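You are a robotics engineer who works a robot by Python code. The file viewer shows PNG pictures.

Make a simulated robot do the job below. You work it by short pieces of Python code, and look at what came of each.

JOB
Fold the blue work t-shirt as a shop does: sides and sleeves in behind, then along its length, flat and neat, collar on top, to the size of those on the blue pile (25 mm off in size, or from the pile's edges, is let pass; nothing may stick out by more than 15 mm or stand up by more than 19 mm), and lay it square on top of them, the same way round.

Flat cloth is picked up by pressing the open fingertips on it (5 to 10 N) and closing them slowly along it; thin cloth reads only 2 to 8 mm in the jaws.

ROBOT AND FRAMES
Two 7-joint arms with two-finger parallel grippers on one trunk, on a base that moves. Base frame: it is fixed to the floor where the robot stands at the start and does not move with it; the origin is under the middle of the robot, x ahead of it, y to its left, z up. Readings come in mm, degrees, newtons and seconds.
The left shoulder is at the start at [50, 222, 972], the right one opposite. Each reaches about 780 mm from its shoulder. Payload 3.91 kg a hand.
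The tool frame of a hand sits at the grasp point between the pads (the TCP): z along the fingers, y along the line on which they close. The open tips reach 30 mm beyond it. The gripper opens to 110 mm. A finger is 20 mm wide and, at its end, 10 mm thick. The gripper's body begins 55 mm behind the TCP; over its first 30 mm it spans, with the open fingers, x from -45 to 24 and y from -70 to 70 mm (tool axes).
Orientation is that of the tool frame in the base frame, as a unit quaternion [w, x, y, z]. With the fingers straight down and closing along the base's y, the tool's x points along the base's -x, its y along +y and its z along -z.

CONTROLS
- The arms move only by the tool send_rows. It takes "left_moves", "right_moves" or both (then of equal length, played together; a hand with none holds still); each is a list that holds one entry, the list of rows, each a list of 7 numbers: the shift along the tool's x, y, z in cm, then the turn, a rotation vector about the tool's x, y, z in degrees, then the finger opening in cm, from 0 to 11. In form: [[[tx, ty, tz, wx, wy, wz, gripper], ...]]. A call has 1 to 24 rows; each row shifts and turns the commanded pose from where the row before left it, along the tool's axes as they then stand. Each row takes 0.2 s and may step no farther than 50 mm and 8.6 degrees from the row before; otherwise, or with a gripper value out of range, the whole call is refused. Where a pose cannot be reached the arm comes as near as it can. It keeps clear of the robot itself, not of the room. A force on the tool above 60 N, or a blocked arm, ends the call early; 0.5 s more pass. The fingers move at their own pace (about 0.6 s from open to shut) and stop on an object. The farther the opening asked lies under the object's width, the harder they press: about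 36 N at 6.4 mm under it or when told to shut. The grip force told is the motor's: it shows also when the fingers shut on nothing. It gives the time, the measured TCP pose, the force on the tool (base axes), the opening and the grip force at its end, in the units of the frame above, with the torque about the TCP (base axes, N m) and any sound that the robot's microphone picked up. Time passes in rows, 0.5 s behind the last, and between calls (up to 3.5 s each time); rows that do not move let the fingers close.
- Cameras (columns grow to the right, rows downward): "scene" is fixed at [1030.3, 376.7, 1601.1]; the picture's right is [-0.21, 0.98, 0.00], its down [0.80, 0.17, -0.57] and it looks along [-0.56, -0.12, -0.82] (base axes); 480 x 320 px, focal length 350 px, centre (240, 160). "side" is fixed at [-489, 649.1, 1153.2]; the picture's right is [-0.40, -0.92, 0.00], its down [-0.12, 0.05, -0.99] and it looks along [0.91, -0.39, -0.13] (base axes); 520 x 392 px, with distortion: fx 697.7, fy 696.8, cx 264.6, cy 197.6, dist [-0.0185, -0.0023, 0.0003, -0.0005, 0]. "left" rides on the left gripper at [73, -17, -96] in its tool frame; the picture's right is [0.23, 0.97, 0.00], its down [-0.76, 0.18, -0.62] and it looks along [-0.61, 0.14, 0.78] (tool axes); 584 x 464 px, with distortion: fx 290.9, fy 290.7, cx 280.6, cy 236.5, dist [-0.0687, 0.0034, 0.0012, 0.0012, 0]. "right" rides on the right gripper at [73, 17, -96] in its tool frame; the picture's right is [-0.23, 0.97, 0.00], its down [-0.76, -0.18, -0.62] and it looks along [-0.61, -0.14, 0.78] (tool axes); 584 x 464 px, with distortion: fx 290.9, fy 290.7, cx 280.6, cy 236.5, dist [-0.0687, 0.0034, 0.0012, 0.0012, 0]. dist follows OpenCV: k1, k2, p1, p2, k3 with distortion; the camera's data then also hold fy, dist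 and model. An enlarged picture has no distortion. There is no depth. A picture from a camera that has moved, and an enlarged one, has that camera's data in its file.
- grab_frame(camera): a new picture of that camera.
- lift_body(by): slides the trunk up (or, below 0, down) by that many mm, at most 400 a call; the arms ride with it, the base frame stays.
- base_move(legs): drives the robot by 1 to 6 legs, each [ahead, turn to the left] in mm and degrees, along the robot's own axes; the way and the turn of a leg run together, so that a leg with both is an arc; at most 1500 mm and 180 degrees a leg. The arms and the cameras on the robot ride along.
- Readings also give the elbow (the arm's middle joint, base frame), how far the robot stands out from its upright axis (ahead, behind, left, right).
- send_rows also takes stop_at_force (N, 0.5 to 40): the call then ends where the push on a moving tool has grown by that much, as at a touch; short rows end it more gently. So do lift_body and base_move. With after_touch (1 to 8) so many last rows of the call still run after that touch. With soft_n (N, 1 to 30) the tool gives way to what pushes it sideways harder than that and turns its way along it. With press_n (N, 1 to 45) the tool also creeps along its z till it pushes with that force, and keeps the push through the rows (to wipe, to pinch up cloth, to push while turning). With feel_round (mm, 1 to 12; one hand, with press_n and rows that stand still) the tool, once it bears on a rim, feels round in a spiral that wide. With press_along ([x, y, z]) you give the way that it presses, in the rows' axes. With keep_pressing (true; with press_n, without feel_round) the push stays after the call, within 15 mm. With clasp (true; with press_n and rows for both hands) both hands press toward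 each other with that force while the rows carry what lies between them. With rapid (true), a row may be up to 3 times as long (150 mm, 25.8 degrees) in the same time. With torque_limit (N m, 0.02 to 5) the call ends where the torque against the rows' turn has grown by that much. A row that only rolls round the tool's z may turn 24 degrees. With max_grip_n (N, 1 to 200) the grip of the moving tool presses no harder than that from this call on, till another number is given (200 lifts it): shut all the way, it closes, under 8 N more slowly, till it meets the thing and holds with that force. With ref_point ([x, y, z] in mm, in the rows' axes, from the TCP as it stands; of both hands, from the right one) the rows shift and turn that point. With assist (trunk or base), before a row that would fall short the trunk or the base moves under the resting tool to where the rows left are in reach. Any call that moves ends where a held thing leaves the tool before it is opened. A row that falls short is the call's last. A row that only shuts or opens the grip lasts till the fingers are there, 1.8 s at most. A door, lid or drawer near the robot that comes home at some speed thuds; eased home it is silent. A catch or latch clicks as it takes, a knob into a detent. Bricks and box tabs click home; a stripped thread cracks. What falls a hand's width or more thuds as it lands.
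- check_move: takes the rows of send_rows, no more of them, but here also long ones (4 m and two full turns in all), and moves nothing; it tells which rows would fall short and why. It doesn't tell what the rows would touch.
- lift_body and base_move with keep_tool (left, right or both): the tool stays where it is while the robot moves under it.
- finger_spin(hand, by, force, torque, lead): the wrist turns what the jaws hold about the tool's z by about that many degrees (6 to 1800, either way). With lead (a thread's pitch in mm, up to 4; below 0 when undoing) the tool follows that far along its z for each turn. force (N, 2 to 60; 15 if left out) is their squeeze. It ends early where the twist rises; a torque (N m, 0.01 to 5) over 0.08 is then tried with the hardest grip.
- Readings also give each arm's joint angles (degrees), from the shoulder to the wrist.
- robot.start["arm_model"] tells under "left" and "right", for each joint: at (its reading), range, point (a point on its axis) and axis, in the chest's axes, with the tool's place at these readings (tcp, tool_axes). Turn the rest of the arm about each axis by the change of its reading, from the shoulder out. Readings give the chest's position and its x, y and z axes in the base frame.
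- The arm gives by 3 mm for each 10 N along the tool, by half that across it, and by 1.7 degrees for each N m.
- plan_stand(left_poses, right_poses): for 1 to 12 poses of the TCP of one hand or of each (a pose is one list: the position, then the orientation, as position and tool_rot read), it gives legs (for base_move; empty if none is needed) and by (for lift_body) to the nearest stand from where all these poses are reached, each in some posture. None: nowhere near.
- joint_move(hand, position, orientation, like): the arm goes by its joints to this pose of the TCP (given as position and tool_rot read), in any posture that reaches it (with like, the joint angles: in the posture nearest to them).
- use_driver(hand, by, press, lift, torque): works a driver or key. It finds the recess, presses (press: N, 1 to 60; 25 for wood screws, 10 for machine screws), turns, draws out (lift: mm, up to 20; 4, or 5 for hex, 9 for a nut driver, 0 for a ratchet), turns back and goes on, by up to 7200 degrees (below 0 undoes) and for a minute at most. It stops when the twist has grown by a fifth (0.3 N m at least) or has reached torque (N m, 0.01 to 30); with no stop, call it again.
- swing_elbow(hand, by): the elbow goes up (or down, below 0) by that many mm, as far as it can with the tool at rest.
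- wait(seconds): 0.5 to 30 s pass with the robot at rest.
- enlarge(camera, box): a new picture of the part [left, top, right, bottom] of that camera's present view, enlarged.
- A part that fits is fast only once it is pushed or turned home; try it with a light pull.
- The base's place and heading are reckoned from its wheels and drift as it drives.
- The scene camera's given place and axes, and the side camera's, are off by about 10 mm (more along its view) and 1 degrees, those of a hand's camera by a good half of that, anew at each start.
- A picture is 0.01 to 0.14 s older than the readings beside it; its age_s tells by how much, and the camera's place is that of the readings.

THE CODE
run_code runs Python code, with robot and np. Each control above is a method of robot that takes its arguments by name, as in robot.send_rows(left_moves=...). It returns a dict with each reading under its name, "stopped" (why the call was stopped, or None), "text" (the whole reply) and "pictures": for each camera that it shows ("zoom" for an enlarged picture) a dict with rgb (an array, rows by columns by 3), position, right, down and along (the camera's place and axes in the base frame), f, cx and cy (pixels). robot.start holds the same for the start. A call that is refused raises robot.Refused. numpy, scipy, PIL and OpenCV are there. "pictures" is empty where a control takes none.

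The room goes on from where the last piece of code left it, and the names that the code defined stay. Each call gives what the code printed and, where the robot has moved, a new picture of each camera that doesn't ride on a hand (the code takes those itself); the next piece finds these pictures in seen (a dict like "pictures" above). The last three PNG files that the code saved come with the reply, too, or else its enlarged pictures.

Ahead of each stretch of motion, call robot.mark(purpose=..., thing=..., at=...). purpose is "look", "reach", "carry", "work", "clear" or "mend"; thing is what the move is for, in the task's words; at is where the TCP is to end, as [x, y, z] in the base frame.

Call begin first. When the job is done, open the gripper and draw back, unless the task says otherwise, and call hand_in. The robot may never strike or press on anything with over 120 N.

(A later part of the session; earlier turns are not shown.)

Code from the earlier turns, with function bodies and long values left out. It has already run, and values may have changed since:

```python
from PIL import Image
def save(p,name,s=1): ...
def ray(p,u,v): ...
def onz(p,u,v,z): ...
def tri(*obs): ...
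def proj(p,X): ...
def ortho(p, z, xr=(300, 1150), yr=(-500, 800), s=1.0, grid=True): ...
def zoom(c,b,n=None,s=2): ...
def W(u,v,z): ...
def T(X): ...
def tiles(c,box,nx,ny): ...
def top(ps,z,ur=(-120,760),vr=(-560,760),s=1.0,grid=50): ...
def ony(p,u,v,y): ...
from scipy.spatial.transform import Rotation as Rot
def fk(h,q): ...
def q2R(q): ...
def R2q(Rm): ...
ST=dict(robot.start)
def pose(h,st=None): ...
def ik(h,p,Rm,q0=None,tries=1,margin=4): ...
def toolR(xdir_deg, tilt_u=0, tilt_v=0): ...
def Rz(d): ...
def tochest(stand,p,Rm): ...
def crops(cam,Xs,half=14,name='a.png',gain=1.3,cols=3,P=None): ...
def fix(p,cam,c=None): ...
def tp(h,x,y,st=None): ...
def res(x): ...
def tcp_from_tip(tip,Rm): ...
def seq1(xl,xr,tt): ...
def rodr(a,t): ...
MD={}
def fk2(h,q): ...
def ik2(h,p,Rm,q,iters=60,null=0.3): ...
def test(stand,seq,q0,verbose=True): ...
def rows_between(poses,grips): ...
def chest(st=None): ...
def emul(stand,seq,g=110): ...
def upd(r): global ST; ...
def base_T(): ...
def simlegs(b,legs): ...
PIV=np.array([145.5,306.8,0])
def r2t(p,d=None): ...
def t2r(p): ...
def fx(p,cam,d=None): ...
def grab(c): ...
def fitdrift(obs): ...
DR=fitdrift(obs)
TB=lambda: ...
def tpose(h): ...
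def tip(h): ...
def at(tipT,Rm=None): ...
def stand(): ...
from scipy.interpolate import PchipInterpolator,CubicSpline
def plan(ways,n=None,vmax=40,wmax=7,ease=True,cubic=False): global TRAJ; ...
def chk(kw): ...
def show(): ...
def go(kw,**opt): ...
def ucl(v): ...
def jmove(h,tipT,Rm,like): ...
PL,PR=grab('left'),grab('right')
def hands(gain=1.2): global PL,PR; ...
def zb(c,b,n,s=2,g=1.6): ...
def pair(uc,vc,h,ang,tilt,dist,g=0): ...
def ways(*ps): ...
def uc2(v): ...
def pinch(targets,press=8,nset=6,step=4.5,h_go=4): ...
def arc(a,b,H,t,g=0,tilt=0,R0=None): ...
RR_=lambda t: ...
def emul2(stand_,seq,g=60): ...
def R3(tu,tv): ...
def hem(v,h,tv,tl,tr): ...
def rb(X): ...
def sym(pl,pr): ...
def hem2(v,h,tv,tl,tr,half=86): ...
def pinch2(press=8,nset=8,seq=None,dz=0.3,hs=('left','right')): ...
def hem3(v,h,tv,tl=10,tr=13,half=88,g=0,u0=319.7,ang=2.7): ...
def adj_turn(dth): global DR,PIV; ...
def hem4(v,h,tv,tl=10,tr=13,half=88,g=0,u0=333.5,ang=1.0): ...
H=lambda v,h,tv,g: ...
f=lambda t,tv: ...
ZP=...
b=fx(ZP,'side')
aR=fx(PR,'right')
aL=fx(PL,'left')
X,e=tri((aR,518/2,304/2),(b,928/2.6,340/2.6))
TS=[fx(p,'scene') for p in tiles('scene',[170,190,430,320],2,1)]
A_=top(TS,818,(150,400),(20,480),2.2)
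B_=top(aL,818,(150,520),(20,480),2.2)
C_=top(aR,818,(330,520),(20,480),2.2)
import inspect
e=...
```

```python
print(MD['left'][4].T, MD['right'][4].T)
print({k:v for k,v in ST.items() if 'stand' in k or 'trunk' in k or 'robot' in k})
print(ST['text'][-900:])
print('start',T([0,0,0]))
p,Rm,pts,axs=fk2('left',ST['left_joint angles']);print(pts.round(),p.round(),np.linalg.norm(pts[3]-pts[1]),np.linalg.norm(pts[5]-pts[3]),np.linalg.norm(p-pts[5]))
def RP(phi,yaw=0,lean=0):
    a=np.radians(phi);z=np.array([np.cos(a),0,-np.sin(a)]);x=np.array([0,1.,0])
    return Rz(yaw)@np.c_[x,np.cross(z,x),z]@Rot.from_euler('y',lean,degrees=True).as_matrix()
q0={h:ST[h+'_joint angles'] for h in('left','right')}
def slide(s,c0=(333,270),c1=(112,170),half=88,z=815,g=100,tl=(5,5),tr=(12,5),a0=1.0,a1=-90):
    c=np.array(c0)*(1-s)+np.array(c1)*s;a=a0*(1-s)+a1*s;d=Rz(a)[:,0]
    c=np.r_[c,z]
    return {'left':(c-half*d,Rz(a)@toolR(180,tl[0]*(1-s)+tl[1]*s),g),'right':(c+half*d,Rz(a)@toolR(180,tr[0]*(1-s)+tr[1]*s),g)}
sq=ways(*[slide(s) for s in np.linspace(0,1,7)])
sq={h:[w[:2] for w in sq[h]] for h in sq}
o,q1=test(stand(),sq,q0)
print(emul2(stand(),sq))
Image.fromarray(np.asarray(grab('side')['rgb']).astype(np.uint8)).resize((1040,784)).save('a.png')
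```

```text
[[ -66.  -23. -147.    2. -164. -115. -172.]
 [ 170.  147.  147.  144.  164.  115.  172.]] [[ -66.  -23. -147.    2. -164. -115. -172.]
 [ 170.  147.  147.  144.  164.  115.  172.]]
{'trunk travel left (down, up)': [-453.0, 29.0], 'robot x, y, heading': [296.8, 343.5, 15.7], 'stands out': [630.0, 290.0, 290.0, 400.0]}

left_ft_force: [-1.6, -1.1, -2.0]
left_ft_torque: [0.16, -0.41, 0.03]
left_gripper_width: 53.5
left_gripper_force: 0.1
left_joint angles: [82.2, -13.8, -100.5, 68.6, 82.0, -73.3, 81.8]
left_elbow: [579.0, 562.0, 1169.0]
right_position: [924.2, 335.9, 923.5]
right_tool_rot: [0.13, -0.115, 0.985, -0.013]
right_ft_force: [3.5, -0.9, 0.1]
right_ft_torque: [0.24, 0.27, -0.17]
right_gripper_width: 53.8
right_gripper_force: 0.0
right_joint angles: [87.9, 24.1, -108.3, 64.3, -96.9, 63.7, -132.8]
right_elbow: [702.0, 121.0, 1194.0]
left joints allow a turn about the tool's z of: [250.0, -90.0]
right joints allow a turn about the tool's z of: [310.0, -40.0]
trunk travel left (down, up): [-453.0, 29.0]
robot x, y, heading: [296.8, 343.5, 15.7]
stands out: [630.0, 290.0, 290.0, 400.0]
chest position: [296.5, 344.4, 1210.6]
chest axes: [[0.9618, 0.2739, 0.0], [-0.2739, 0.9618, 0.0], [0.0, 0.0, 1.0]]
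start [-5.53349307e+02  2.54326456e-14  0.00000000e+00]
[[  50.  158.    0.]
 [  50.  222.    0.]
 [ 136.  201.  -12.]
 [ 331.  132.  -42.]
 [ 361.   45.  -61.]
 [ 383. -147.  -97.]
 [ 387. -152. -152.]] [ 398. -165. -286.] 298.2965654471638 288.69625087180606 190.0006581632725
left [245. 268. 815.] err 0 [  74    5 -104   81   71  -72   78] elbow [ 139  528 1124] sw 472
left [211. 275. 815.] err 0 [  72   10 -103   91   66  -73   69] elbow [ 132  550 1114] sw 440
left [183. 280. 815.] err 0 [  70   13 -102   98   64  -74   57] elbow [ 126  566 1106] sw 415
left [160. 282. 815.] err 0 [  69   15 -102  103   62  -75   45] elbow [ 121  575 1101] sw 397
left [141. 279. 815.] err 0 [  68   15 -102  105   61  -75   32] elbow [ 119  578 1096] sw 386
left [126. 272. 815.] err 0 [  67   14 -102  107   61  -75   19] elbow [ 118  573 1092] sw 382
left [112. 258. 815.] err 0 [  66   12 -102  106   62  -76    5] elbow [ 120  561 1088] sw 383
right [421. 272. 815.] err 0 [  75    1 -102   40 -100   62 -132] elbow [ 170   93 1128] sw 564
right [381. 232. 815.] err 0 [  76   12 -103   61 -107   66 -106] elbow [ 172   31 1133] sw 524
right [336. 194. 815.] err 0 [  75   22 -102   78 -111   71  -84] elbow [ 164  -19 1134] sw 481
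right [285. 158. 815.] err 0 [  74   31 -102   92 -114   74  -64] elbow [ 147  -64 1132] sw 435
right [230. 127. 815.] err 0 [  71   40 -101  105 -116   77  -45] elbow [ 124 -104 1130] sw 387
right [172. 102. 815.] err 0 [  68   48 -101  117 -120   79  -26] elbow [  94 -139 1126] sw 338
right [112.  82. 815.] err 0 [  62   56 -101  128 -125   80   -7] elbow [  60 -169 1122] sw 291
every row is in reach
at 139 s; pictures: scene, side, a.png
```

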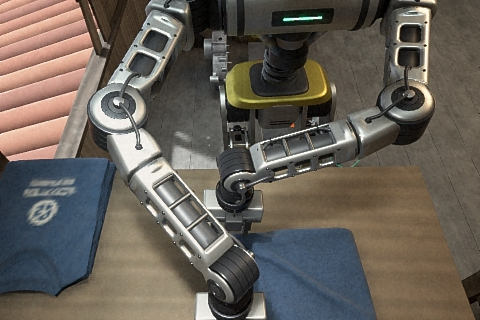

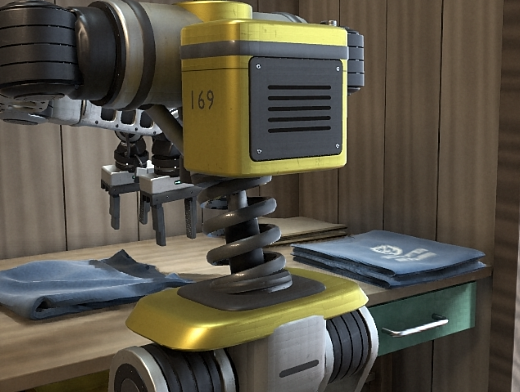

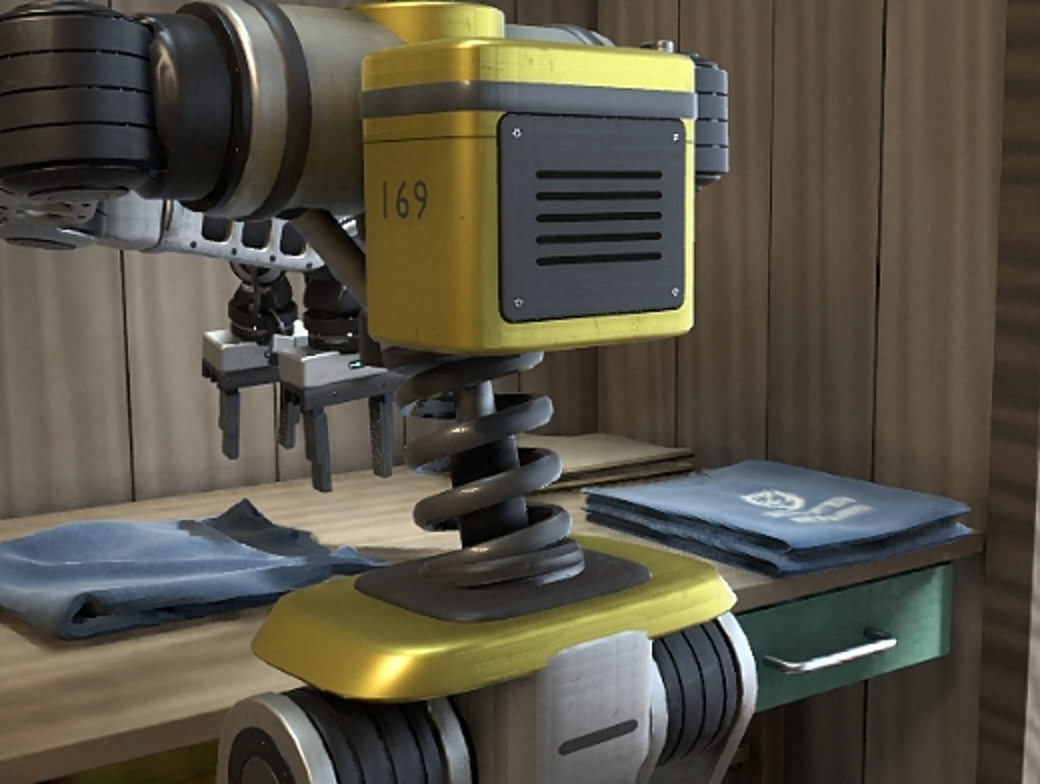

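```python
zb('side',[0,230,200,340],'a.png',2,1.3)
def two(u,vc,z,phi,g=0,half=105,yaw=0):
    d=Rz(yaw)[:,1];c=np.array([u,vc,z],float)
    return {'left':(c+half*d,RP(phi,yaw),g),'right':(c-half*d,RP(phi,yaw),g)}
def nog(sq): return {h:[w[:2] for w in sq[h]] for h in sq}
vc=170
S1=(-550,125,3,238.6)
sq=nog(ways(two(-255,vc-45,880,88,half=88),two(-190,vc-30,850,60),two(-130,vc-10,810,30),two(-90,vc,785,5),two(-8,vc,785,0),two(-8,vc,812,0),two(20,vc,880,15),two(90,vc,1000,35),two(130,vc,1150,50),two(0,vc,1150,55)))
o,q2=test(S1,sq,q1)
print(emul2(S1,sq))
```

```text
left [-255.  213.  880.] err 0 [  77   31 -101  125   68  -82    4] elbow [-261  498 1145] sw 305
left [-190.  245.  850.] err 0 [  67   37 -107  128   26  -82   10] elbow [-293  525 1109] sw 291
left [-130.  265.  810.] err 0 [  47   38 -107  113  -24  -77   17] elbow [-345  527 1039] sw 358
left [-90. 275. 785.] err 0 [  33   30 -101   85  -60  -75   35] elbow [-376  490  985] sw 460
left [ -8. 275. 785.] err 0 [ 35  22 -94  64 -66 -66  44] elbow [-354  449  978] sw 517
left [ -8. 275. 812.] err 0 [ 35  25 -89  73 -65 -64  37] elbow [-360  467  982] sw 495
left [ 20. 275. 880.] err 0 [ 43  34 -81  94 -32 -58   8] elbow [-342  507 1022] sw 427
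left [  90.  275. 1000.] err 0 [ 68  31 -75  92  23 -64 -25] elbow [-272  499 1115] sw 436
left [ 130.  275. 1150.] err 0 [ 92  19 -70  64  56 -78 -50] elbow [-228  441 1226] sw 517
left [   0.  275. 1150.] err 0 [ 96  34 -75  99  67 -90 -31] elbow [-265  513 1244] sw 410
right [-255.   37.  880.] err 0 [  72   38  -98  130 -115   85    7] elbow [-246 -249 1133] sw 284
right [-190.   35.  850.] err 0 [  73   34 -115  130 -153   85   22] elbow [-238 -233 1127] sw 285
right [-130.   55.  810.] err 25 [  81    2 -144  109 -161   93   57] elbow [-198  -78 1146] sw 371
right [-90.  65. 785.] err 76 [  68   -7 -144   84 -161  103   58] elbow [-224  -31 1087] sw 461
right [ -8.  65. 785.] err 86 [  68   -8 -144   67 -161   90   54] elbow [-226  -27 1086] sw 511
right [ -8.  65. 812.] err 79 [  73   -7 -144   74 -161   93   55] elbow [-216  -32 1107] sw 492
right [ 20.  65. 880.] err 32 [  90    1 -144   91 -161   81   52] elbow [-191  -72 1193] sw 438
right [  90.   65. 1000.] err 0 [ 101   20 -122   92 -143   58   13] elbow [-203 -167 1256] sw 437
right [ 130.   65. 1150.] err 0 [ 111   16 -105   65 -101   66  -33] elbow [-211 -143 1309] sw 514
right [   0.   65. 1150.] err 0 [ 117   27 -102   98 -100   78  -15] elbow [-238 -201 1332] sw 413
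right hand would fall short: row 3, 4, 5, 6, 7 (row 3: joint 3, 5 at its end (1 is at the shoulder); short by 22.0 mm and 10.0 degrees; another posture of the arm reaches the last pose; with assist the robot looks for a place from which the rows are in reach)
at 139 s; pictures: scene, side, a.png
```

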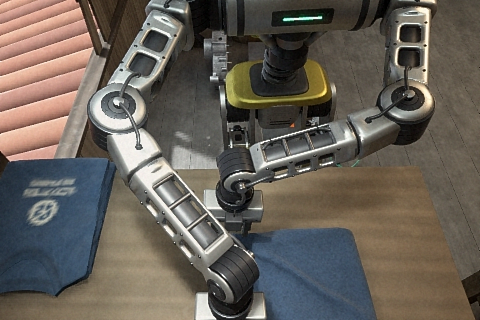

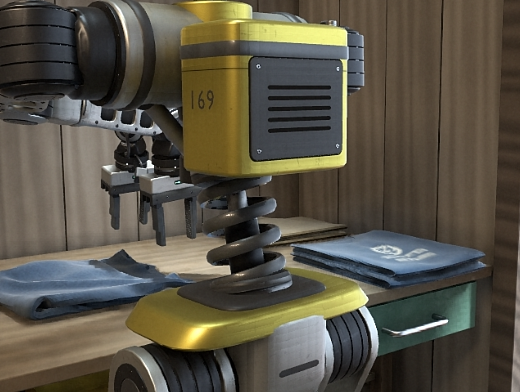

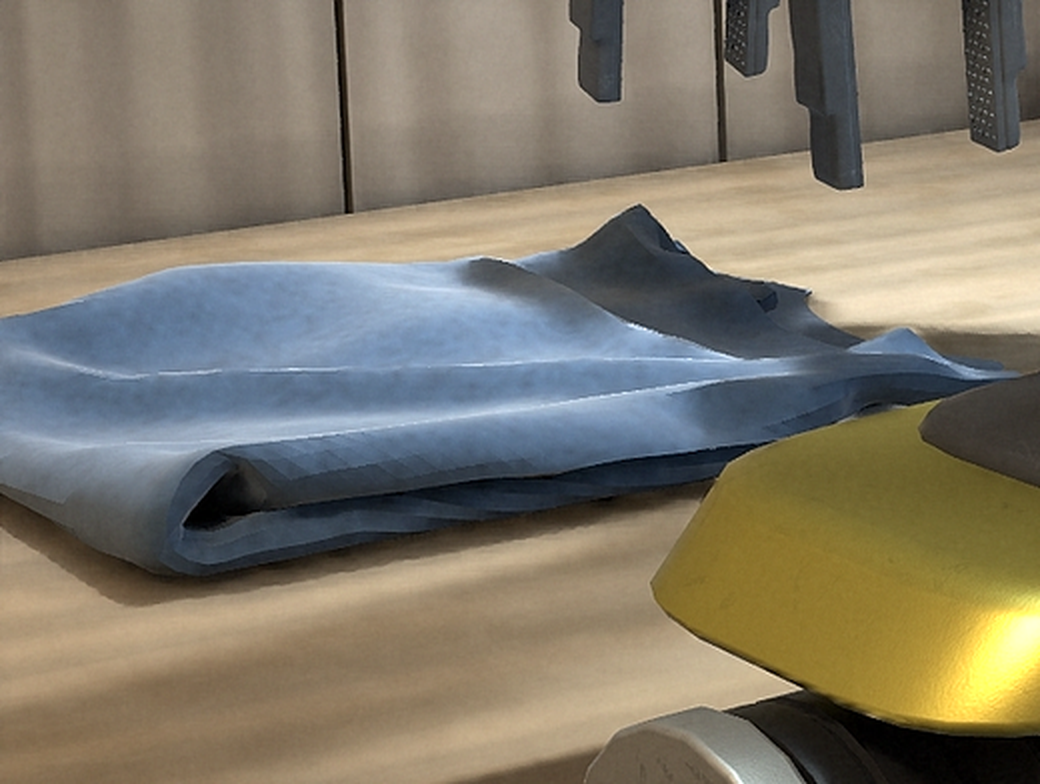

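```python
def RH(h,phi,lean=0,yaw=0):
    a=np.radians(phi);z=np.array([np.cos(a),0,-np.sin(a)]);s=1 if h=='left' else -1;x=np.array([0,s*1.,0])
    return Rz(yaw)@np.c_[x,np.cross(z,x),z]@Rot.from_euler('y',-s*lean,degrees=True).as_matrix()
def two(u,vc,z,phi,g=0,half=103,yaw=0,ll=12,lr=10):
    d=Rz(yaw)[:,1];c=np.array([u,vc,z],float)
    return {'left':(c+half*d,RH('left',phi,ll,yaw),g),'right':(c-half*d,RH('right',phi,lr,yaw),g)}
vc=150
S1=(-550,125,-3,238.6)
sq=nog(ways(two(-110,vc,790,5),two(-8,vc,785,0),two(-8,vc,812,0),two(20,vc,880,15),two(90,vc,1000,35),two(110,vc,1150,50),two(-50,vc,1150,55)))
o,q2=test(S1,sq,{'left':[33,30,-101,85,-60,-75,35],'right':[33,30,-101,85,-60,-75,35]})
print()
for S2,S3 in(((-420,-20,-15,238.6),(-200,-79,-15,238.6)),((-420,30,-25,238.6),(-200,-72,-25,238.6))):
    print(S2,S3)
    sq=nog(ways(two(-60,-323,1140,55),two(10,-323,1080,65),two(90,-323,1010,75)))
    o,q3=test(S2,sq,q2)
    sq=nog(ways(two(90,-323,1010,75),two(190,-323,930,95),two(265,-323,865,120),two(330,-323,920,120)))
    o,q4=test(S3,sq,q3)
```

```text
left [-110.  253.  790.] err 0 [ 28  40 -97  92 -70 -70  39] elbow [-370  514  996] sw 436
left [ -8. 253. 785.] err 0 [ 33  31 -91  70 -75 -60  50] elbow [-337  471  987] sw 504
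left [ -8. 253. 812.] err 0 [ 32  34 -87  78 -74 -58  44] elbow [-343  488  994] sw 481
left [ 20. 253. 880.] err 0 [ 41  44 -81  99 -37 -48  16] elbow [-326  529 1042] sw 410
left [  90.  253. 1000.] err 0 [ 73  44 -83  98  31 -49 -20] elbow [-262  527 1146] sw 414
left [ 110.  253. 1150.] err 0 [ 95  36 -78  80  71 -69 -46] elbow [-230  491 1238] sw 474
left [ -50.  253. 1150.] err 0 [100  52 -78 117  77 -80 -24] elbow [-281  555 1250] sw 339
right [-110.   47.  790.] err 0 [ 23  15 -89  78 -62 -84  22] elbow [-400 -161  941] sw 480
right [ -8.  47. 785.] err 0 [ 30   4 -84  51 -65 -72  35] elbow [-359 -106  954] sw 545
right [ -8.  47. 812.] err 0 [ 30   7 -81  61 -65 -72  28] elbow [-362 -126  954] sw 525
right [ 20.  47. 880.] err 0 [ 34  13 -70  84 -39 -70  -4] elbow [-344 -156  971] sw 462
right [  90.   47. 1000.] err 0 [ 55   7 -56  81  -1 -82 -35] elbow [-263 -131 1049] sw 471
right [ 110.   47. 1150.] err 0 [ 83  -1 -52  60  26 -96 -49] elbow [-214  -96 1188] sw 527
right [ -50.   47. 1150.] err 0 [108  19 -88 101  72 -98 -11] elbow [-243 -194 1299] sw 402

(-420, -20, -15, 238.6) (-200, -79, -15, 238.6)
left [ -60. -220. 1140.] err 0 [116  -1 -90 104  79 -89  27] elbow [ -64   87 1342] sw 394
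left [  10. -220. 1080.] err 0 [107   4 -96  94  79 -79  14] elbow [ -37  110 1295] sw 430
left [  90. -220. 1010.] err 0 [ 94   4 -95  72  82 -73  -7] elbow [ -26  108 1232] sw 498
right [ -60. -426. 1140.] err 0 [107  75 -85 126  77 -83 -51] elbow [-414 -544 1240] sw 302
right [  10. -426. 1080.] err 0 [100  59 -91 107  75 -81 -54] elbow [-332 -528 1241] sw 381
right [  90. -426. 1010.] err 0 [ 93  39 -93  77  78 -79 -65] elbow [-240 -478 1223] sw 484
left [  90. -220. 1010.] err 0 [101   7 -97 121  78 -80  40] elbow [ 192   62 1267] sw 324
left [ 190. -220.  930.] err 0 [ 85  17 -96  94  89 -70   2] elbow [ 203  112 1184] sw 429
left [ 265. -220.  865.] err 0 [ 72  -2 -87  30 108 -88 -43] elbow [ 172   21 1122] sw 576
left [ 330. -220.  920.] err 23 [ 79  -8 -84  12 107 -94 -52] elbow [ 168  -11 1160] sw 587
right [  90. -426. 1010.] err 0 [ 96  69 -95 136  74 -88 -37] elbow [-161 -601 1222] sw 257
right [ 190. -426.  930.] err 0 [  89   41 -101   93   84  -88  -53] elbow [ -28 -543 1204] sw 431
right [ 265. -426.  865.] err 16 [  76   -1 -102   12   88 -100  -94] elbow [  75 -357 1136] sw 587
right [ 330. -426.  920.] err 55 [  83   -2 -101   12   87 -100  -95] elbow [  83 -353 1170] sw 587
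(-420, 30, -25, 238.6) (-200, -72, -25, 238.6)
left [ -60. -220. 1140.] err 0 [116   0 -93  99  80 -91  30] elbow [ -47   79 1342] sw 410
left [  10. -220. 1080.] err 0 [107   7 -97  91  79 -81  18] elbow [ -15  106 1296] sw 438
left [  90. -220. 1010.] err 0 [ 95  10 -96  72  82 -74  -2] elbow [   0  112 1234] sw 497
right [ -60. -426. 1140.] err 0 [103  64 -85 112  78 -76 -62] elbow [-446 -488 1247] sw 361
right [  10. -426. 1080.] err 0 [ 98  46 -90  91  78 -77 -67] elbow [-357 -467 1242] sw 438
right [  90. -426. 1010.] err 0 [ 91  23 -91  54  80 -77 -81] elbow [-255 -400 1217] sw 539
left [  90. -220. 1010.] err 0 [103  15 -98 127  78 -81  47] elbow [ 223   38 1271] sw 298
left [ 190. -220.  930.] err 0 [ 86  29 -98 103  88 -69   9] elbow [ 237  109 1190] sw 396
left [ 265. -220.  865.] err 0 [ 72  18 -88  53 110 -82 -32] elbow [ 220   61 1121] sw 541
left [ 330. -220.  920.] err 0 [ 78   6 -84  22 110 -96 -47] elbow [ 210   -3 1153] sw 582
right [  90. -426. 1010.] err 0 [ 96  55 -94 127  75 -86 -41] elbow [-178 -584 1227] sw 298
right [ 190. -426.  930.] err 0 [  89   26 -101   81   85  -88  -60] elbow [ -45 -513 1202] sw 471
right [ 265. -426.  865.] err 45 [  77  -10 -103   12   85  -96  -95] elbow [  37 -347 1142] sw 587
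right [ 330. -426.  920.] err 84 [  83  -12 -102   12   86  -94  -96] elbow [  43 -344 1173] sw 587
at 139 s; pictures: none, as the robot has not moved
```

```python
def laypath(ll,lr,p0=80,p1=100,half=100,vc=-323):
    return [two(u,vc,z,p0+(p1-p0)*s,half=half,ll=ll,lr=lr) for u,z,s in((-20,1150,0),(30,1090,0.15),(110,1015,0.4),(190,935,0.7),(258,868,1))]+[two(300,vc-10,925,p1,half=half,ll=ll,lr=lr)]
qm={'left':[100,10,-90,100,79,-70,14],'right':[100,30,-90,100,75,-81,-54]}
res=[]
for u0 in(-185,-220):
  for v0 in(20,50,80):
    for hd in(-8,-15,-22):
      for ll,lr in((25,15),(35,20),(35,10)):
        S=(u0,v0,hd,238.6);sq=nog(ways(*laypath(ll,lr)))
        out=[]
        for h in sq:
            q=qm[h];es=[];ev=[];Q=[];sw=[];wx=[]
            for tp_,Rm in sq[h]:
                p,Rc=tochest(S,tcp_from_tip(tp_,Rm),Rm);e,q=ik2(h,p,Rc,q,iters=40);pts=fk2(h,q)[2]
                es.append(e);ev.append((Rz(hd)@pts[3])[1]+v0);Q.append(q);sw.append(np.linalg.norm(pts[5]-pts[1]));wx.append(pts[5][0])
            Q=np.array(Q);out.append((max(es),min(ev),Q[:,1].min(),Q[:,3].max(),abs(Q[:,5]).max(),max(sw),min(wx)))
        print(S[:3],ll,lr,'L',np.round(out[0]).astype(int),'R',np.round(out[1]).astype(int))
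```

```text
(-185, 20, -8) 25 15 L [  2  76 -20 105  75 581 150] R [   0 -504   38  139  106  536  181]
(-185, 20, -8) 35 20 L [  0 118 -12 114  70 563 149] R [   3 -502   37  141  109  531  182]
(-185, 20, -8) 35 10 L [  0 118 -12 114  70 563 149] R [   0 -505   38  136  107  543  182]
(-185, 20, -15) 25 15 L [  0  80 -12 110  78 557 165] R [   0 -504   23  136  111  562  224]
(-185, 20, -15) 35 20 L [  0  97  -7 118  73 537 159] R [  85 -480  103  139  106  462  220]
(-185, 20, -15) 35 10 L [  0  97  -7 118  73 537 159] R [   0 -503   22  133  111  568  228]
(-185, 20, -22) 25 15 L [  0  60  -7 114  80 530 177] R [   2 -500    1  132  111  587  263]
(-185, 20, -22) 35 20 L [  0  75  -3 123  76 510 168] R [   0 -499    3  135  112  584  257]
(-185, 20, -22) 35 10 L [  0  75  -3 123  76 510 168] R [   6 -500    3  129  110  587  270]
(-185, 50, -8) 25 15 L [ 19 106 -20  98  68 578 154] R [   0 -475   38  134  106  547  185]
(-185, 50, -8) 35 20 L [  0 107 -20 107  69 581 153] R [   0 -474   38  138  106  540  183]
(-185, 50, -8) 35 10 L [  0 107 -20 107  69 581 153] R [   0 -475   38  131  106  554  187]
(-185, 50, -15) 25 15 L [  0  91 -16 102  77 577 172] R [   0 -473   22  132  111  572  231]
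(-185, 50, -15) 35 20 L [  0 108 -12 111  72 556 167] R [   0 -472   23  135  111  566  228]
(-185, 50, -15) 35 10 L [  0 108 -12 111  72 556 167] R [   0 -475   20  128  111  579  236]
(-185, 50, -22) 25 15 L [  0  72 -11 107  79 550 188] R [   9 -470    4  128  111  587  275]
(-185, 50, -22) 35 20 L [  0  87  -7 116  75 529 179] R [   4 -469    2  131  112  587  269]
(-185, 50, -22) 35 10 L [  0  87  -7 116  75 529 179] R [  14 -469    5  125  110  587  281]
(-185, 80, -8) 25 15 L [ 38 137 -20  92  66 575 166] R [   0 -445   38  129  106  558  189]
(-185, 80, -8) 35 20 L [ 18 137 -20  99  61 578 157] R [   0 -445   38  133  107  551  187]
(-185, 80, -8) 35 10 L [ 18 137 -20  99  61 578 157] R [   0 -445   37  126  107  566  191]
(-185, 80, -15) 25 15 L [ 11  96 -20  94  71 583 180] R [   0 -445   18  127  111  583  239]
(-185, 80, -15) 35 20 L [  0 119 -16 104  71 575 175] R [   0 -444   21  130  111  576  235]
(-185, 80, -15) 35 10 L [  0 119 -16 104  71 575 175] R [   3 -445   16  123  111  587  243]
(-185, 80, -22) 25 15 L [  0  84 -15  99  78 571 200] R [  17 -439    6  123  110  587  286]
(-185, 80, -22) 35 20 L [  0  99 -11 109  74 549 190] R [  12 -439    5  127  111  587  280]
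(-185, 80, -22) 35 10 L [  0  99 -11 109  74 549 190] R [  22 -440    8  120  110  587  292]
(-220, 20, -8) 25 15 L [ 19  76 -20 103  75 584 185] R [   0 -502   27  135  109  569  215]
(-220, 20, -8) 35 20 L [  4  76 -20 112  70 586 183] R [  54 -504   27  135  112  564  259]
(-220, 20, -8) 35 10 L [  4  76 -20 112  70 586 183] R [   0 -501   26  132  110  575  217]
(-220, 20, -15) 25 15 L [  0  63 -14 107  78 583 199] R [   6 -502    7  131  112  587  257]
(-220, 20, -15) 35 20 L [  0 117  -3 116  72 564 193] R [   3 -501    6  134  112  587  254]
(-220, 20, -15) 35 10 L [  0 117  -3 116  72 564 193] R [  11 -503    9  129  112  587  262]
(-220, 20, -22) 25 15 L [  0  78  -2 112  80 556 210] R [  26 -499    0  127  108  587  296]
(-220, 20, -22) 35 20 L [  0  97   2 121  75 537 200] R [  23 -497   -2  130  110  587  290]
(-220, 20, -22) 35 10 L [  0  97   2 121  75 537 200] R [  30 -500    2  124  107  587  302]
(-220, 50, -8) 25 15 L [ 36 106 -20  95  74 581 189] R [   0 -472   25  131  109  579  219]
(-220, 50, -8) 35 20 L [ 19 107 -20 105  68 584 187] R [   0 -471   26  134  108  573  218]
(-220, 50, -8) 35 10 L [ 19 107 -20 105  68 584 187] R [   0 -473   21  127  110  586  221]
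(-220, 50, -15) 25 15 L [ 12  66 -20 100  77 587 206] R [ 104 -464   96  127  108  483  265]
(-220, 50, -15) 35 20 L [  0  99 -12 109  71 582 201] R [   9 -472    8  130  112  587  267]
(-220, 50, -15) 35 10 L [  0  99 -12 109  71 582 201] R [  18 -475   12  124  112  587  269]
(-220, 50, -22) 25 15 L [  0  88  -7 105  79 575 221] R [  33 -470    3  123  108  587  307]
(-220, 50, -22) 35 20 L [  0 106  -2 114  74 555 211] R [  28 -469    1  126  109  587  301]
(-220, 50, -22) 35 10 L [  0 106  -2 114  74 555 211] R [  37 -471    4  120  107  587  313]
(-220, 80, -8) 25 15 L [ 53 137 -20  89  61 579 196] R [   2 -444   21  126  109  587  224]
(-220, 80, -8) 35 20 L [ 35 137 -20  97  67 582 192] R [   0 -442   24  129  108  583  222]
(-220, 80, -8) 35 10 L [ 35 137 -20  97  67 582 192] R [   8 -444   22  122  109  587  225]
(-220, 80, -15) 25 15 L [ 28  96 -20  92  76 586 214] R [  21 -444   13  123  112  587  273]
(-220, 80, -15) 35 20 L [ 11  97 -20 102  70 587 209] R [  16 -445   11  126  112  587  269]
(-220, 80, -15) 35 10 L [ 11  97 -20 102  70 587 209] R [  26 -443   14  119  112  587  277]
(-220, 80, -22) 25 15 L [  7  71 -16  98  78 587 232] R [  40 -441    5  119  108  587  318]
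(-220, 80, -22) 35 20 L [  0 116  -6 107  73 574 223] R [  35 -440    4  122  109  587  312]
(-220, 80, -22) 35 10 L [  0 116  -6 107  73 574 223] R [  45 -441    7  115  107  587  325]
at 139 s; pictures: none, as the robot has not moved
```

```python
def sl(s,z=816,c0=(333,272),c1=(108,125),half=88,g=100,tl=4,tr=12,a0=1.0,a1=-91):
    k=min(1,s/0.85);k=k if k<0.8 else 0.8+0.2*np.sin((k-0.8)/0.2*np.pi/2)*1.0
    k=float(PchipInterpolator([0,0.5,0.75,0.92,1],[0,0.62,0.9,1,1])(s))
    c=np.array(c0)*(1-s)+np.array(c1)*s;a=a0*(1-k)+a1*k;d=Rz(a)[:,0];c=np.r_[c,z]
    return {'left':(c-half*d,Rz(a)@toolR(180,tl),g),'right':(c+half*d,Rz(a)@toolR(180,tr),g)}
sq=nog(ways(sl(0,880),*[sl(s) for s in np.linspace(0,1,9)],sl(1,890)))
print(emul2(stand(),sq,100))
o,q1=test(stand(),{h:sq[h][-3:] for h in sq},q1)
S1=(-530,130,-5,238.6);vc=125
K=dict(ll=30,lr=15)
sq=nog(ways(two(-110,vc+30,790,5,**K),two(-10,vc,785,0,**K),two(-10,vc,812,0,**K),two(20,vc,880,15,**K),two(70,vc,1000,35,**K),two(70,vc,1150,55,**K),two(-80,vc-50,1180,65,**K)))
o,q2=test(S1,sq,{'left':[33,30,-101,85,-60,-75,35],'right':[33,30,-101,85,-60,-75,35]})
```

```text
every row is in reach
left [136. 231. 816.] err 0 [  66    6 -100   97   64  -78    1] elbow [ 124  531 1086] sw 417
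left [110. 213. 816.] err 0 [  64    3 -100   99   62  -79    5] elbow [ 121  514 1078] sw 412
left [110. 213. 890.] err 0 [ 74   3 -96 106  72 -83   9] elbow [ 141  515 1128] sw 386
right [136.  55. 816.] err 0 [  65   55 -102  124 -123   84  -10] elbow [  70 -163 1127] sw 311
right [106.  37. 816.] err 0 [  62   60 -103  129 -127   84   -8] elbow [  47 -181 1130] sw 286
right [106.  37. 890.] err 0 [  73   64 -100  138 -115   91   -8] elbow [  44 -192 1165] sw 247
left [-110.  258.  790.] err 0 [  31   49 -103   92  -87  -61   55] elbow [-340  549 1028] sw 435
left [-10. 228. 785.] err 0 [ 35  36 -96  71 -92 -54  64] elbow [-306  495 1003] sw 499
left [-10. 228. 812.] err 0 [ 34  41 -92  79 -90 -50  59] elbow [-312  513 1013] sw 476
left [ 20. 228. 880.] err 0 [ 43  51 -85 100 -55 -31  36] elbow [-303  553 1063] sw 409
left [  70.  228. 1000.] err 0 [  90   53 -109  105   28  -23   -5] elbow [-249  557 1203] sw 388
left [  70.  228. 1150.] err 0 [ 115   48 -107   93  104  -46  -51] elbow [-247  538 1295] sw 432
left [ -80.  178. 1180.] err 0 [121  52 -97 118 103 -60 -23] elbow [-269  552 1312] sw 337
right [-110.   52.  790.] err 0 [ 20  11 -87  76 -64 -87  20] elbow [-402 -140  932] sw 485
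right [-10.  22. 785.] err 0 [ 27   5 -82  55 -66 -75  32] elbow [-361 -116  947] sw 537
right [-10.  22. 812.] err 0 [ 26   9 -78  65 -67 -75  25] elbow [-366 -133  946] sw 516
right [ 20.  22. 880.] err 0 [ 30  13 -67  87 -43 -73  -7] elbow [-350 -157  960] sw 453
right [  70.   22. 1000.] err 0 [ 48   6 -53  90  -9 -90 -39] elbow [-272 -133 1021] sw 441
right [  70.   22. 1150.] err 0 [  85    5  -59   73   35 -108  -43] elbow [-204 -130 1195] sw 494
right [ -80.  -28. 1180.] err 0 [123  28 -96 105  92 -98 -18] elbow [-280 -237 1355] sw 388
at 139 s; pictures: scene, side
```

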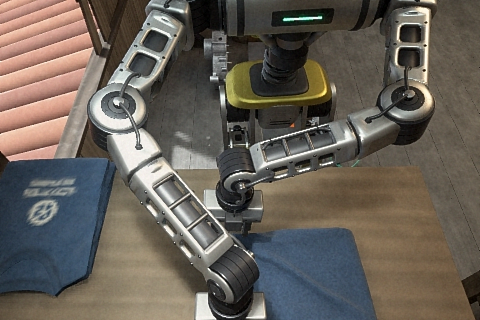

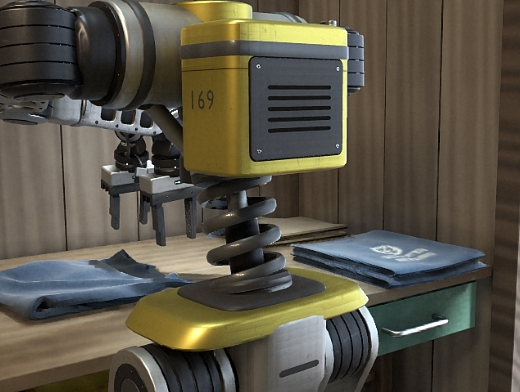

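```python
w=ways(sl(0,872,c0=(333,235),g=90),sl(0,829))
robot.mark(purpose='reach',thing='folded blue t-shirt',at=at(w['left'][-1][0]))
kw=plan(w,vmax=32);go(kw)
kw={h+'_moves':[[[0,0,0.2,0,0,0,10]]*2+[[0,0,0,0,0,0,10]]*4] for h in('left','right')}
go(kw,press_n=6)
print(ST['left_ft_torque'],ST['right_ft_torque'])
hands(1.2);PL0,PR0=PL,PR
zb('side',[0,220,200,340],'c.png',2,1.3)
```

```text
left rows 8 max step 25 mm 1.3 deg
right rows 8 max step 26 mm 1.0 deg
TEXT ["left joints allow a turn about the tool's z of: [250.0, -130.0]", "right joints allow a turn about the tool's z of: [300.0, -40.0]"]
left tip [245.1 271.6 828.6] z-axis [ 0.08  0.01 -1.  ] w 98.4 gf 0.1 F [-1.4 -1.  -0.4] q [79.9, 4.9, -108.8, 82.2, 77.5, -68.8, 79.1] elbow [ 146.  526. 1152.]
right tip [420.2 273.5 828.8] z-axis [ 0.21  0.   -0.98] w 98.6 gf 0.0 F [ 2.  -0.6  3.2] q [78.0, 1.1, -106.8, 42.8, -95.8, 61.6, -130.2] elbow [ 174.   90. 1143.]
stand [-179.8  274.4    4.   238.4] t 141.5 stopped None
TEXT ["left joints allow a turn about the tool's z of: [250.0, -130.0]", "right joints allow a turn about the tool's z of: [300.0, -40.0]"]
left tip [245.6 271.1 816.8] z-axis [ 0.07  0.01 -1.  ] w 98.4 gf 0.1 F [-1.3 -1.6  0.5] q [78.5, 4.4, -109.3, 80.6, 76.6, -67.9, 78.7] elbow [ 144.  524. 1144.]
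right tip [422.4 273.4 821.3] z-axis [ 0.21  0.   -0.98] w 98.6 gf 0.1 F [ 0.4 -0.5  0.3] q [76.8, 0.0, -106.7, 40.0, -95.6, 61.0, -131.7] elbow [ 172.   96. 1137.]
stand [-179.7  274.5    4.   238.3] t 142.9 stopped None
[0.29, -0.1, 0.11] [0.15, 0.04, -0.06]
at 144 s; pictures: scene, side, a.png, b.png, c.png
```

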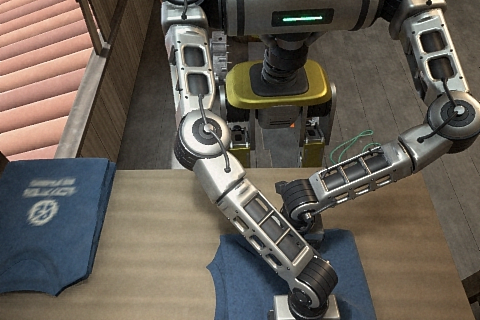

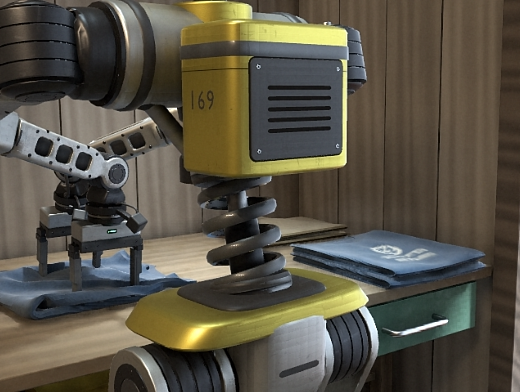

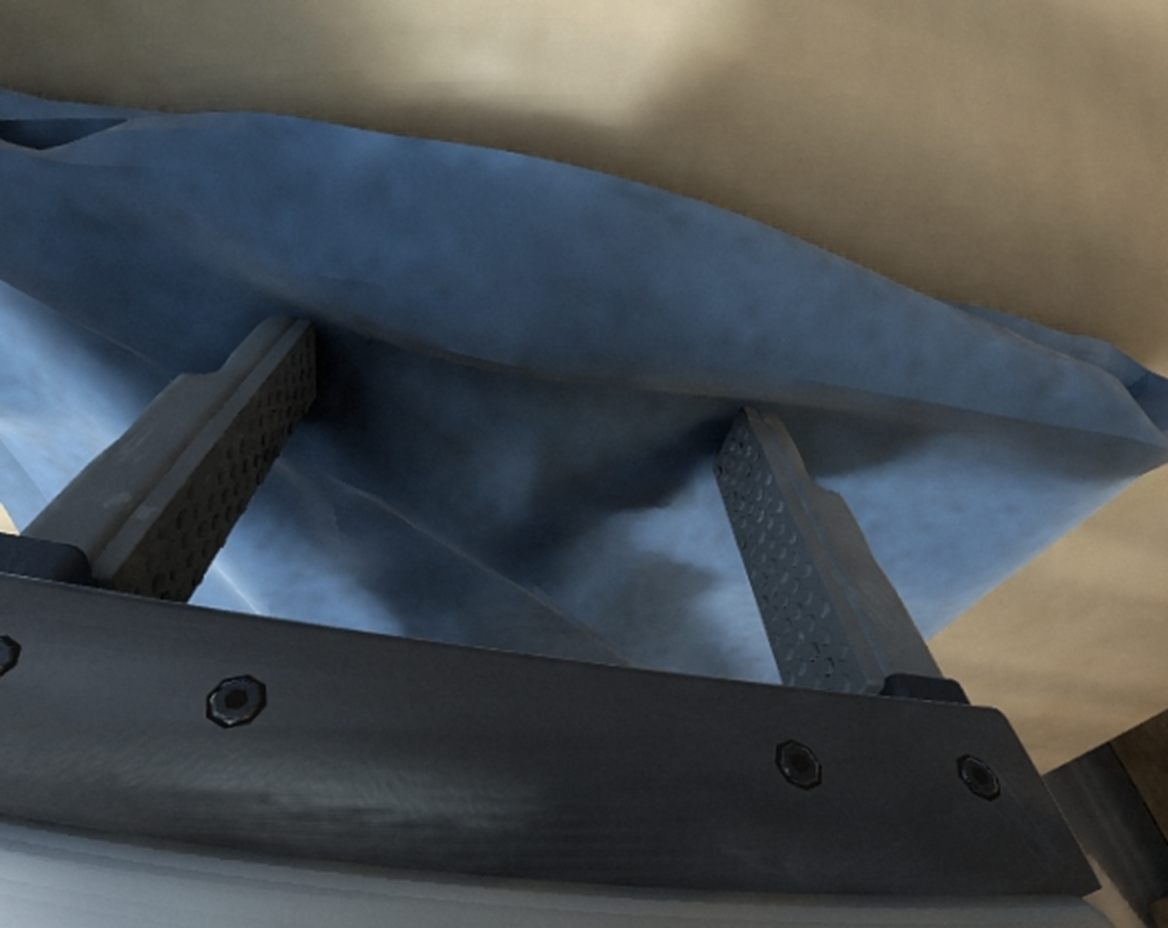

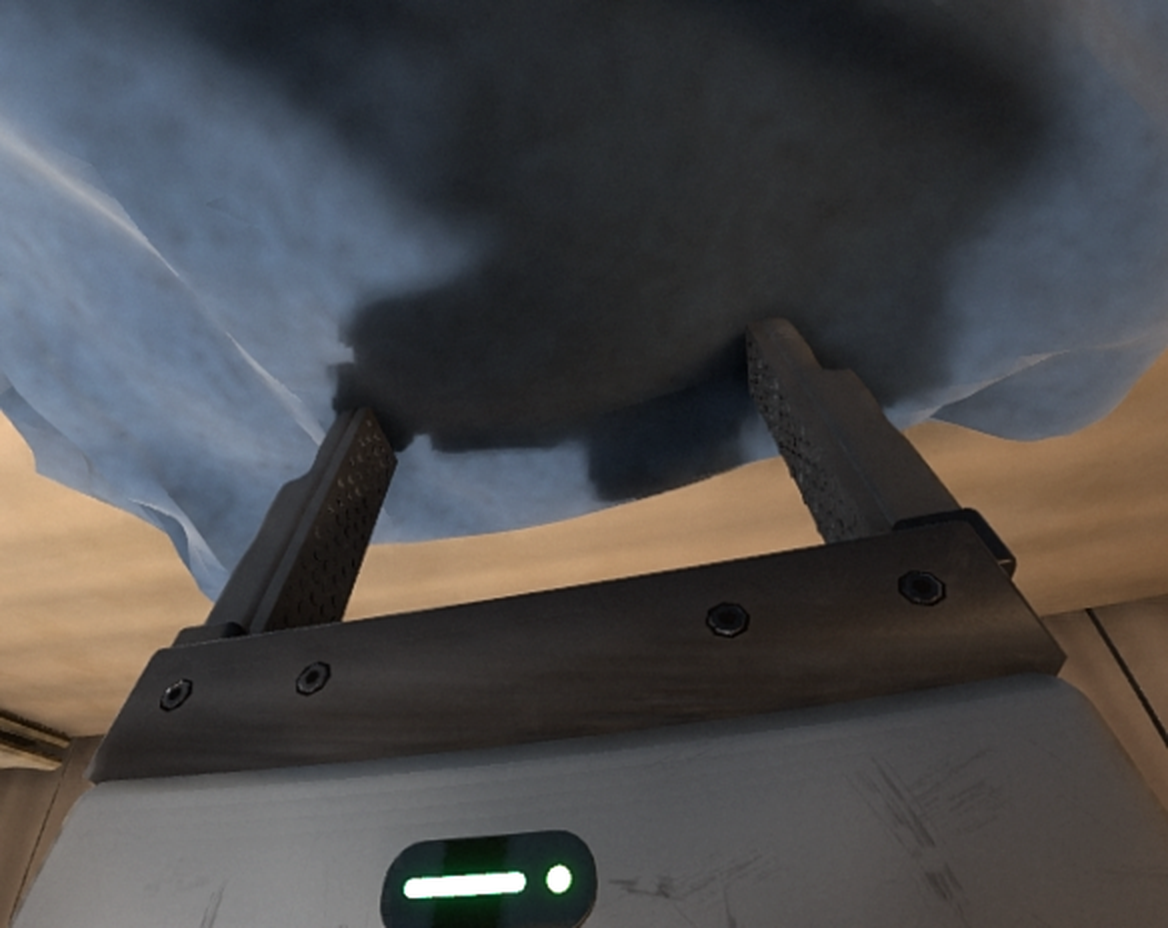

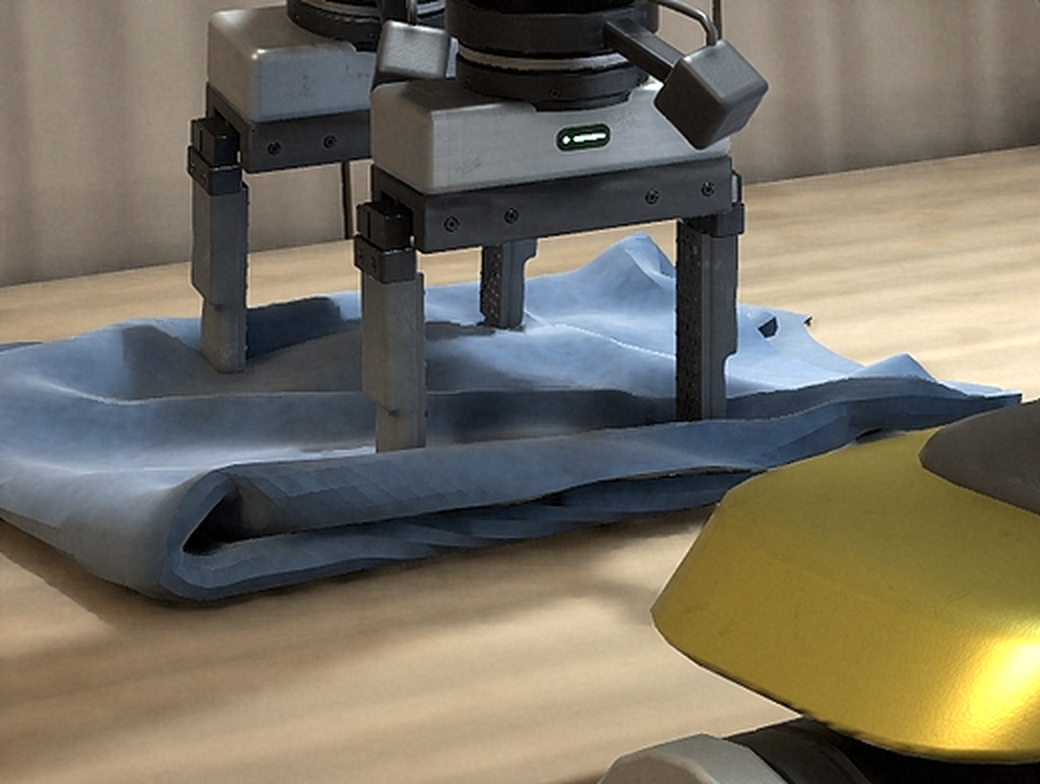

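```python
S0=fx(grab('scene'),'scene')
print([onz(S0,*p,0).round() for p in((328,163),(372,131),(378,148))], [T(onz(S0,*p,0)).round() for p in((328,163),(372,131),(378,148))])
SC0=[fx(p,'scene') for p in tiles('scene',[190,200,400,320],2,1)]
def slrows(s0,s1,n,wt=None):
    wt=np.ones(n) if wt is None else np.array(wt,float)
    ss=s0+np.r_[0,np.cumsum(wt)]/wt.sum()*(s1-s0);kw={}
    for h in('left','right'):
        ps=[(sl(s)[h][0]-30*sl(s)[h][1][:,2],sl(s)[h][1]) for s in ss]
        kw[h+'_moves']=[rows_between(ps,[100]*n)]
        rw=np.array(kw[h+'_moves'][0]);print(h,'max step %.0f mm %.1f deg'%(10*np.linalg.norm(rw[:,:3],axis=1).max(),np.linalg.norm(rw[:,3:6],axis=1).max()))
    return kw
kw=slrows(0,0.27,7,[0.4,0.8,1,1,1,1,0.6])
for h in kw: kw[h][0]=[[0,0,0.1,0,0,0,10]]*2+[[0,0,0,0,0,0,10]]*3+kw[h][0]
robot.mark(purpose='work',thing='folded blue t-shirt: slide its collar end over the table edge',at=at(sl(1)['left'][0]))
go(kw,press_n=6)
print(ST['left_ft_torque'],ST['right_ft_torque'], sl(0.27)['left'][0],sl(0.27)['right'][0])
hands(1.2)
zb('side',[0,220,200,340],'c.png',2,1.3)
```

```text
[array([-136.,  629.,    0.]), array([-415.,  871.,   -0.]), array([-293.,  902.,    0.])] [array([-557.,  644.,    0.]), array([-780.,  937.,   -0.]), array([-655.,  943.,    0.])]
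left max step 9 mm 5.5 deg
right max step 19 mm 5.5 deg
TEXT ["left joints allow a turn about the tool's z of: [230.0, -160.0]", "right joints allow a turn about the tool's z of: [280.0, -90.0]"]
left tip [200.1 277.2 809.4] z-axis [ 0.07 -0.03 -1.  ] w 98.4 gf 0.0 F [ 4.1 -2.4  7.8] q [78.8, 8.4, -112.4, 92.5, 72.6, -64.7, 56.4] elbow [ 143.  545. 1145.]
right tip [353.  188.5 810.6] z-axis [ 0.19 -0.1  -0.98] w 98.6 gf 0.0 F [4.4 1.9 8.2] q [80.7, 19.4, -112.6, 74.6, -105.7, 63.6, -82.0] elbow [ 173.   -6. 1156.]
stand [-180.4  274.7    4.   238.4] t 150.9 stopped None
[0.25, 0.21, 0.1] [0.02, 0.24, -0.08] [196.54533291 277.17427733 816.        ] [347.95466709 187.44572267 816.        ]
at 151 s; pictures: scene, side, a.png, b.png, c.png
```

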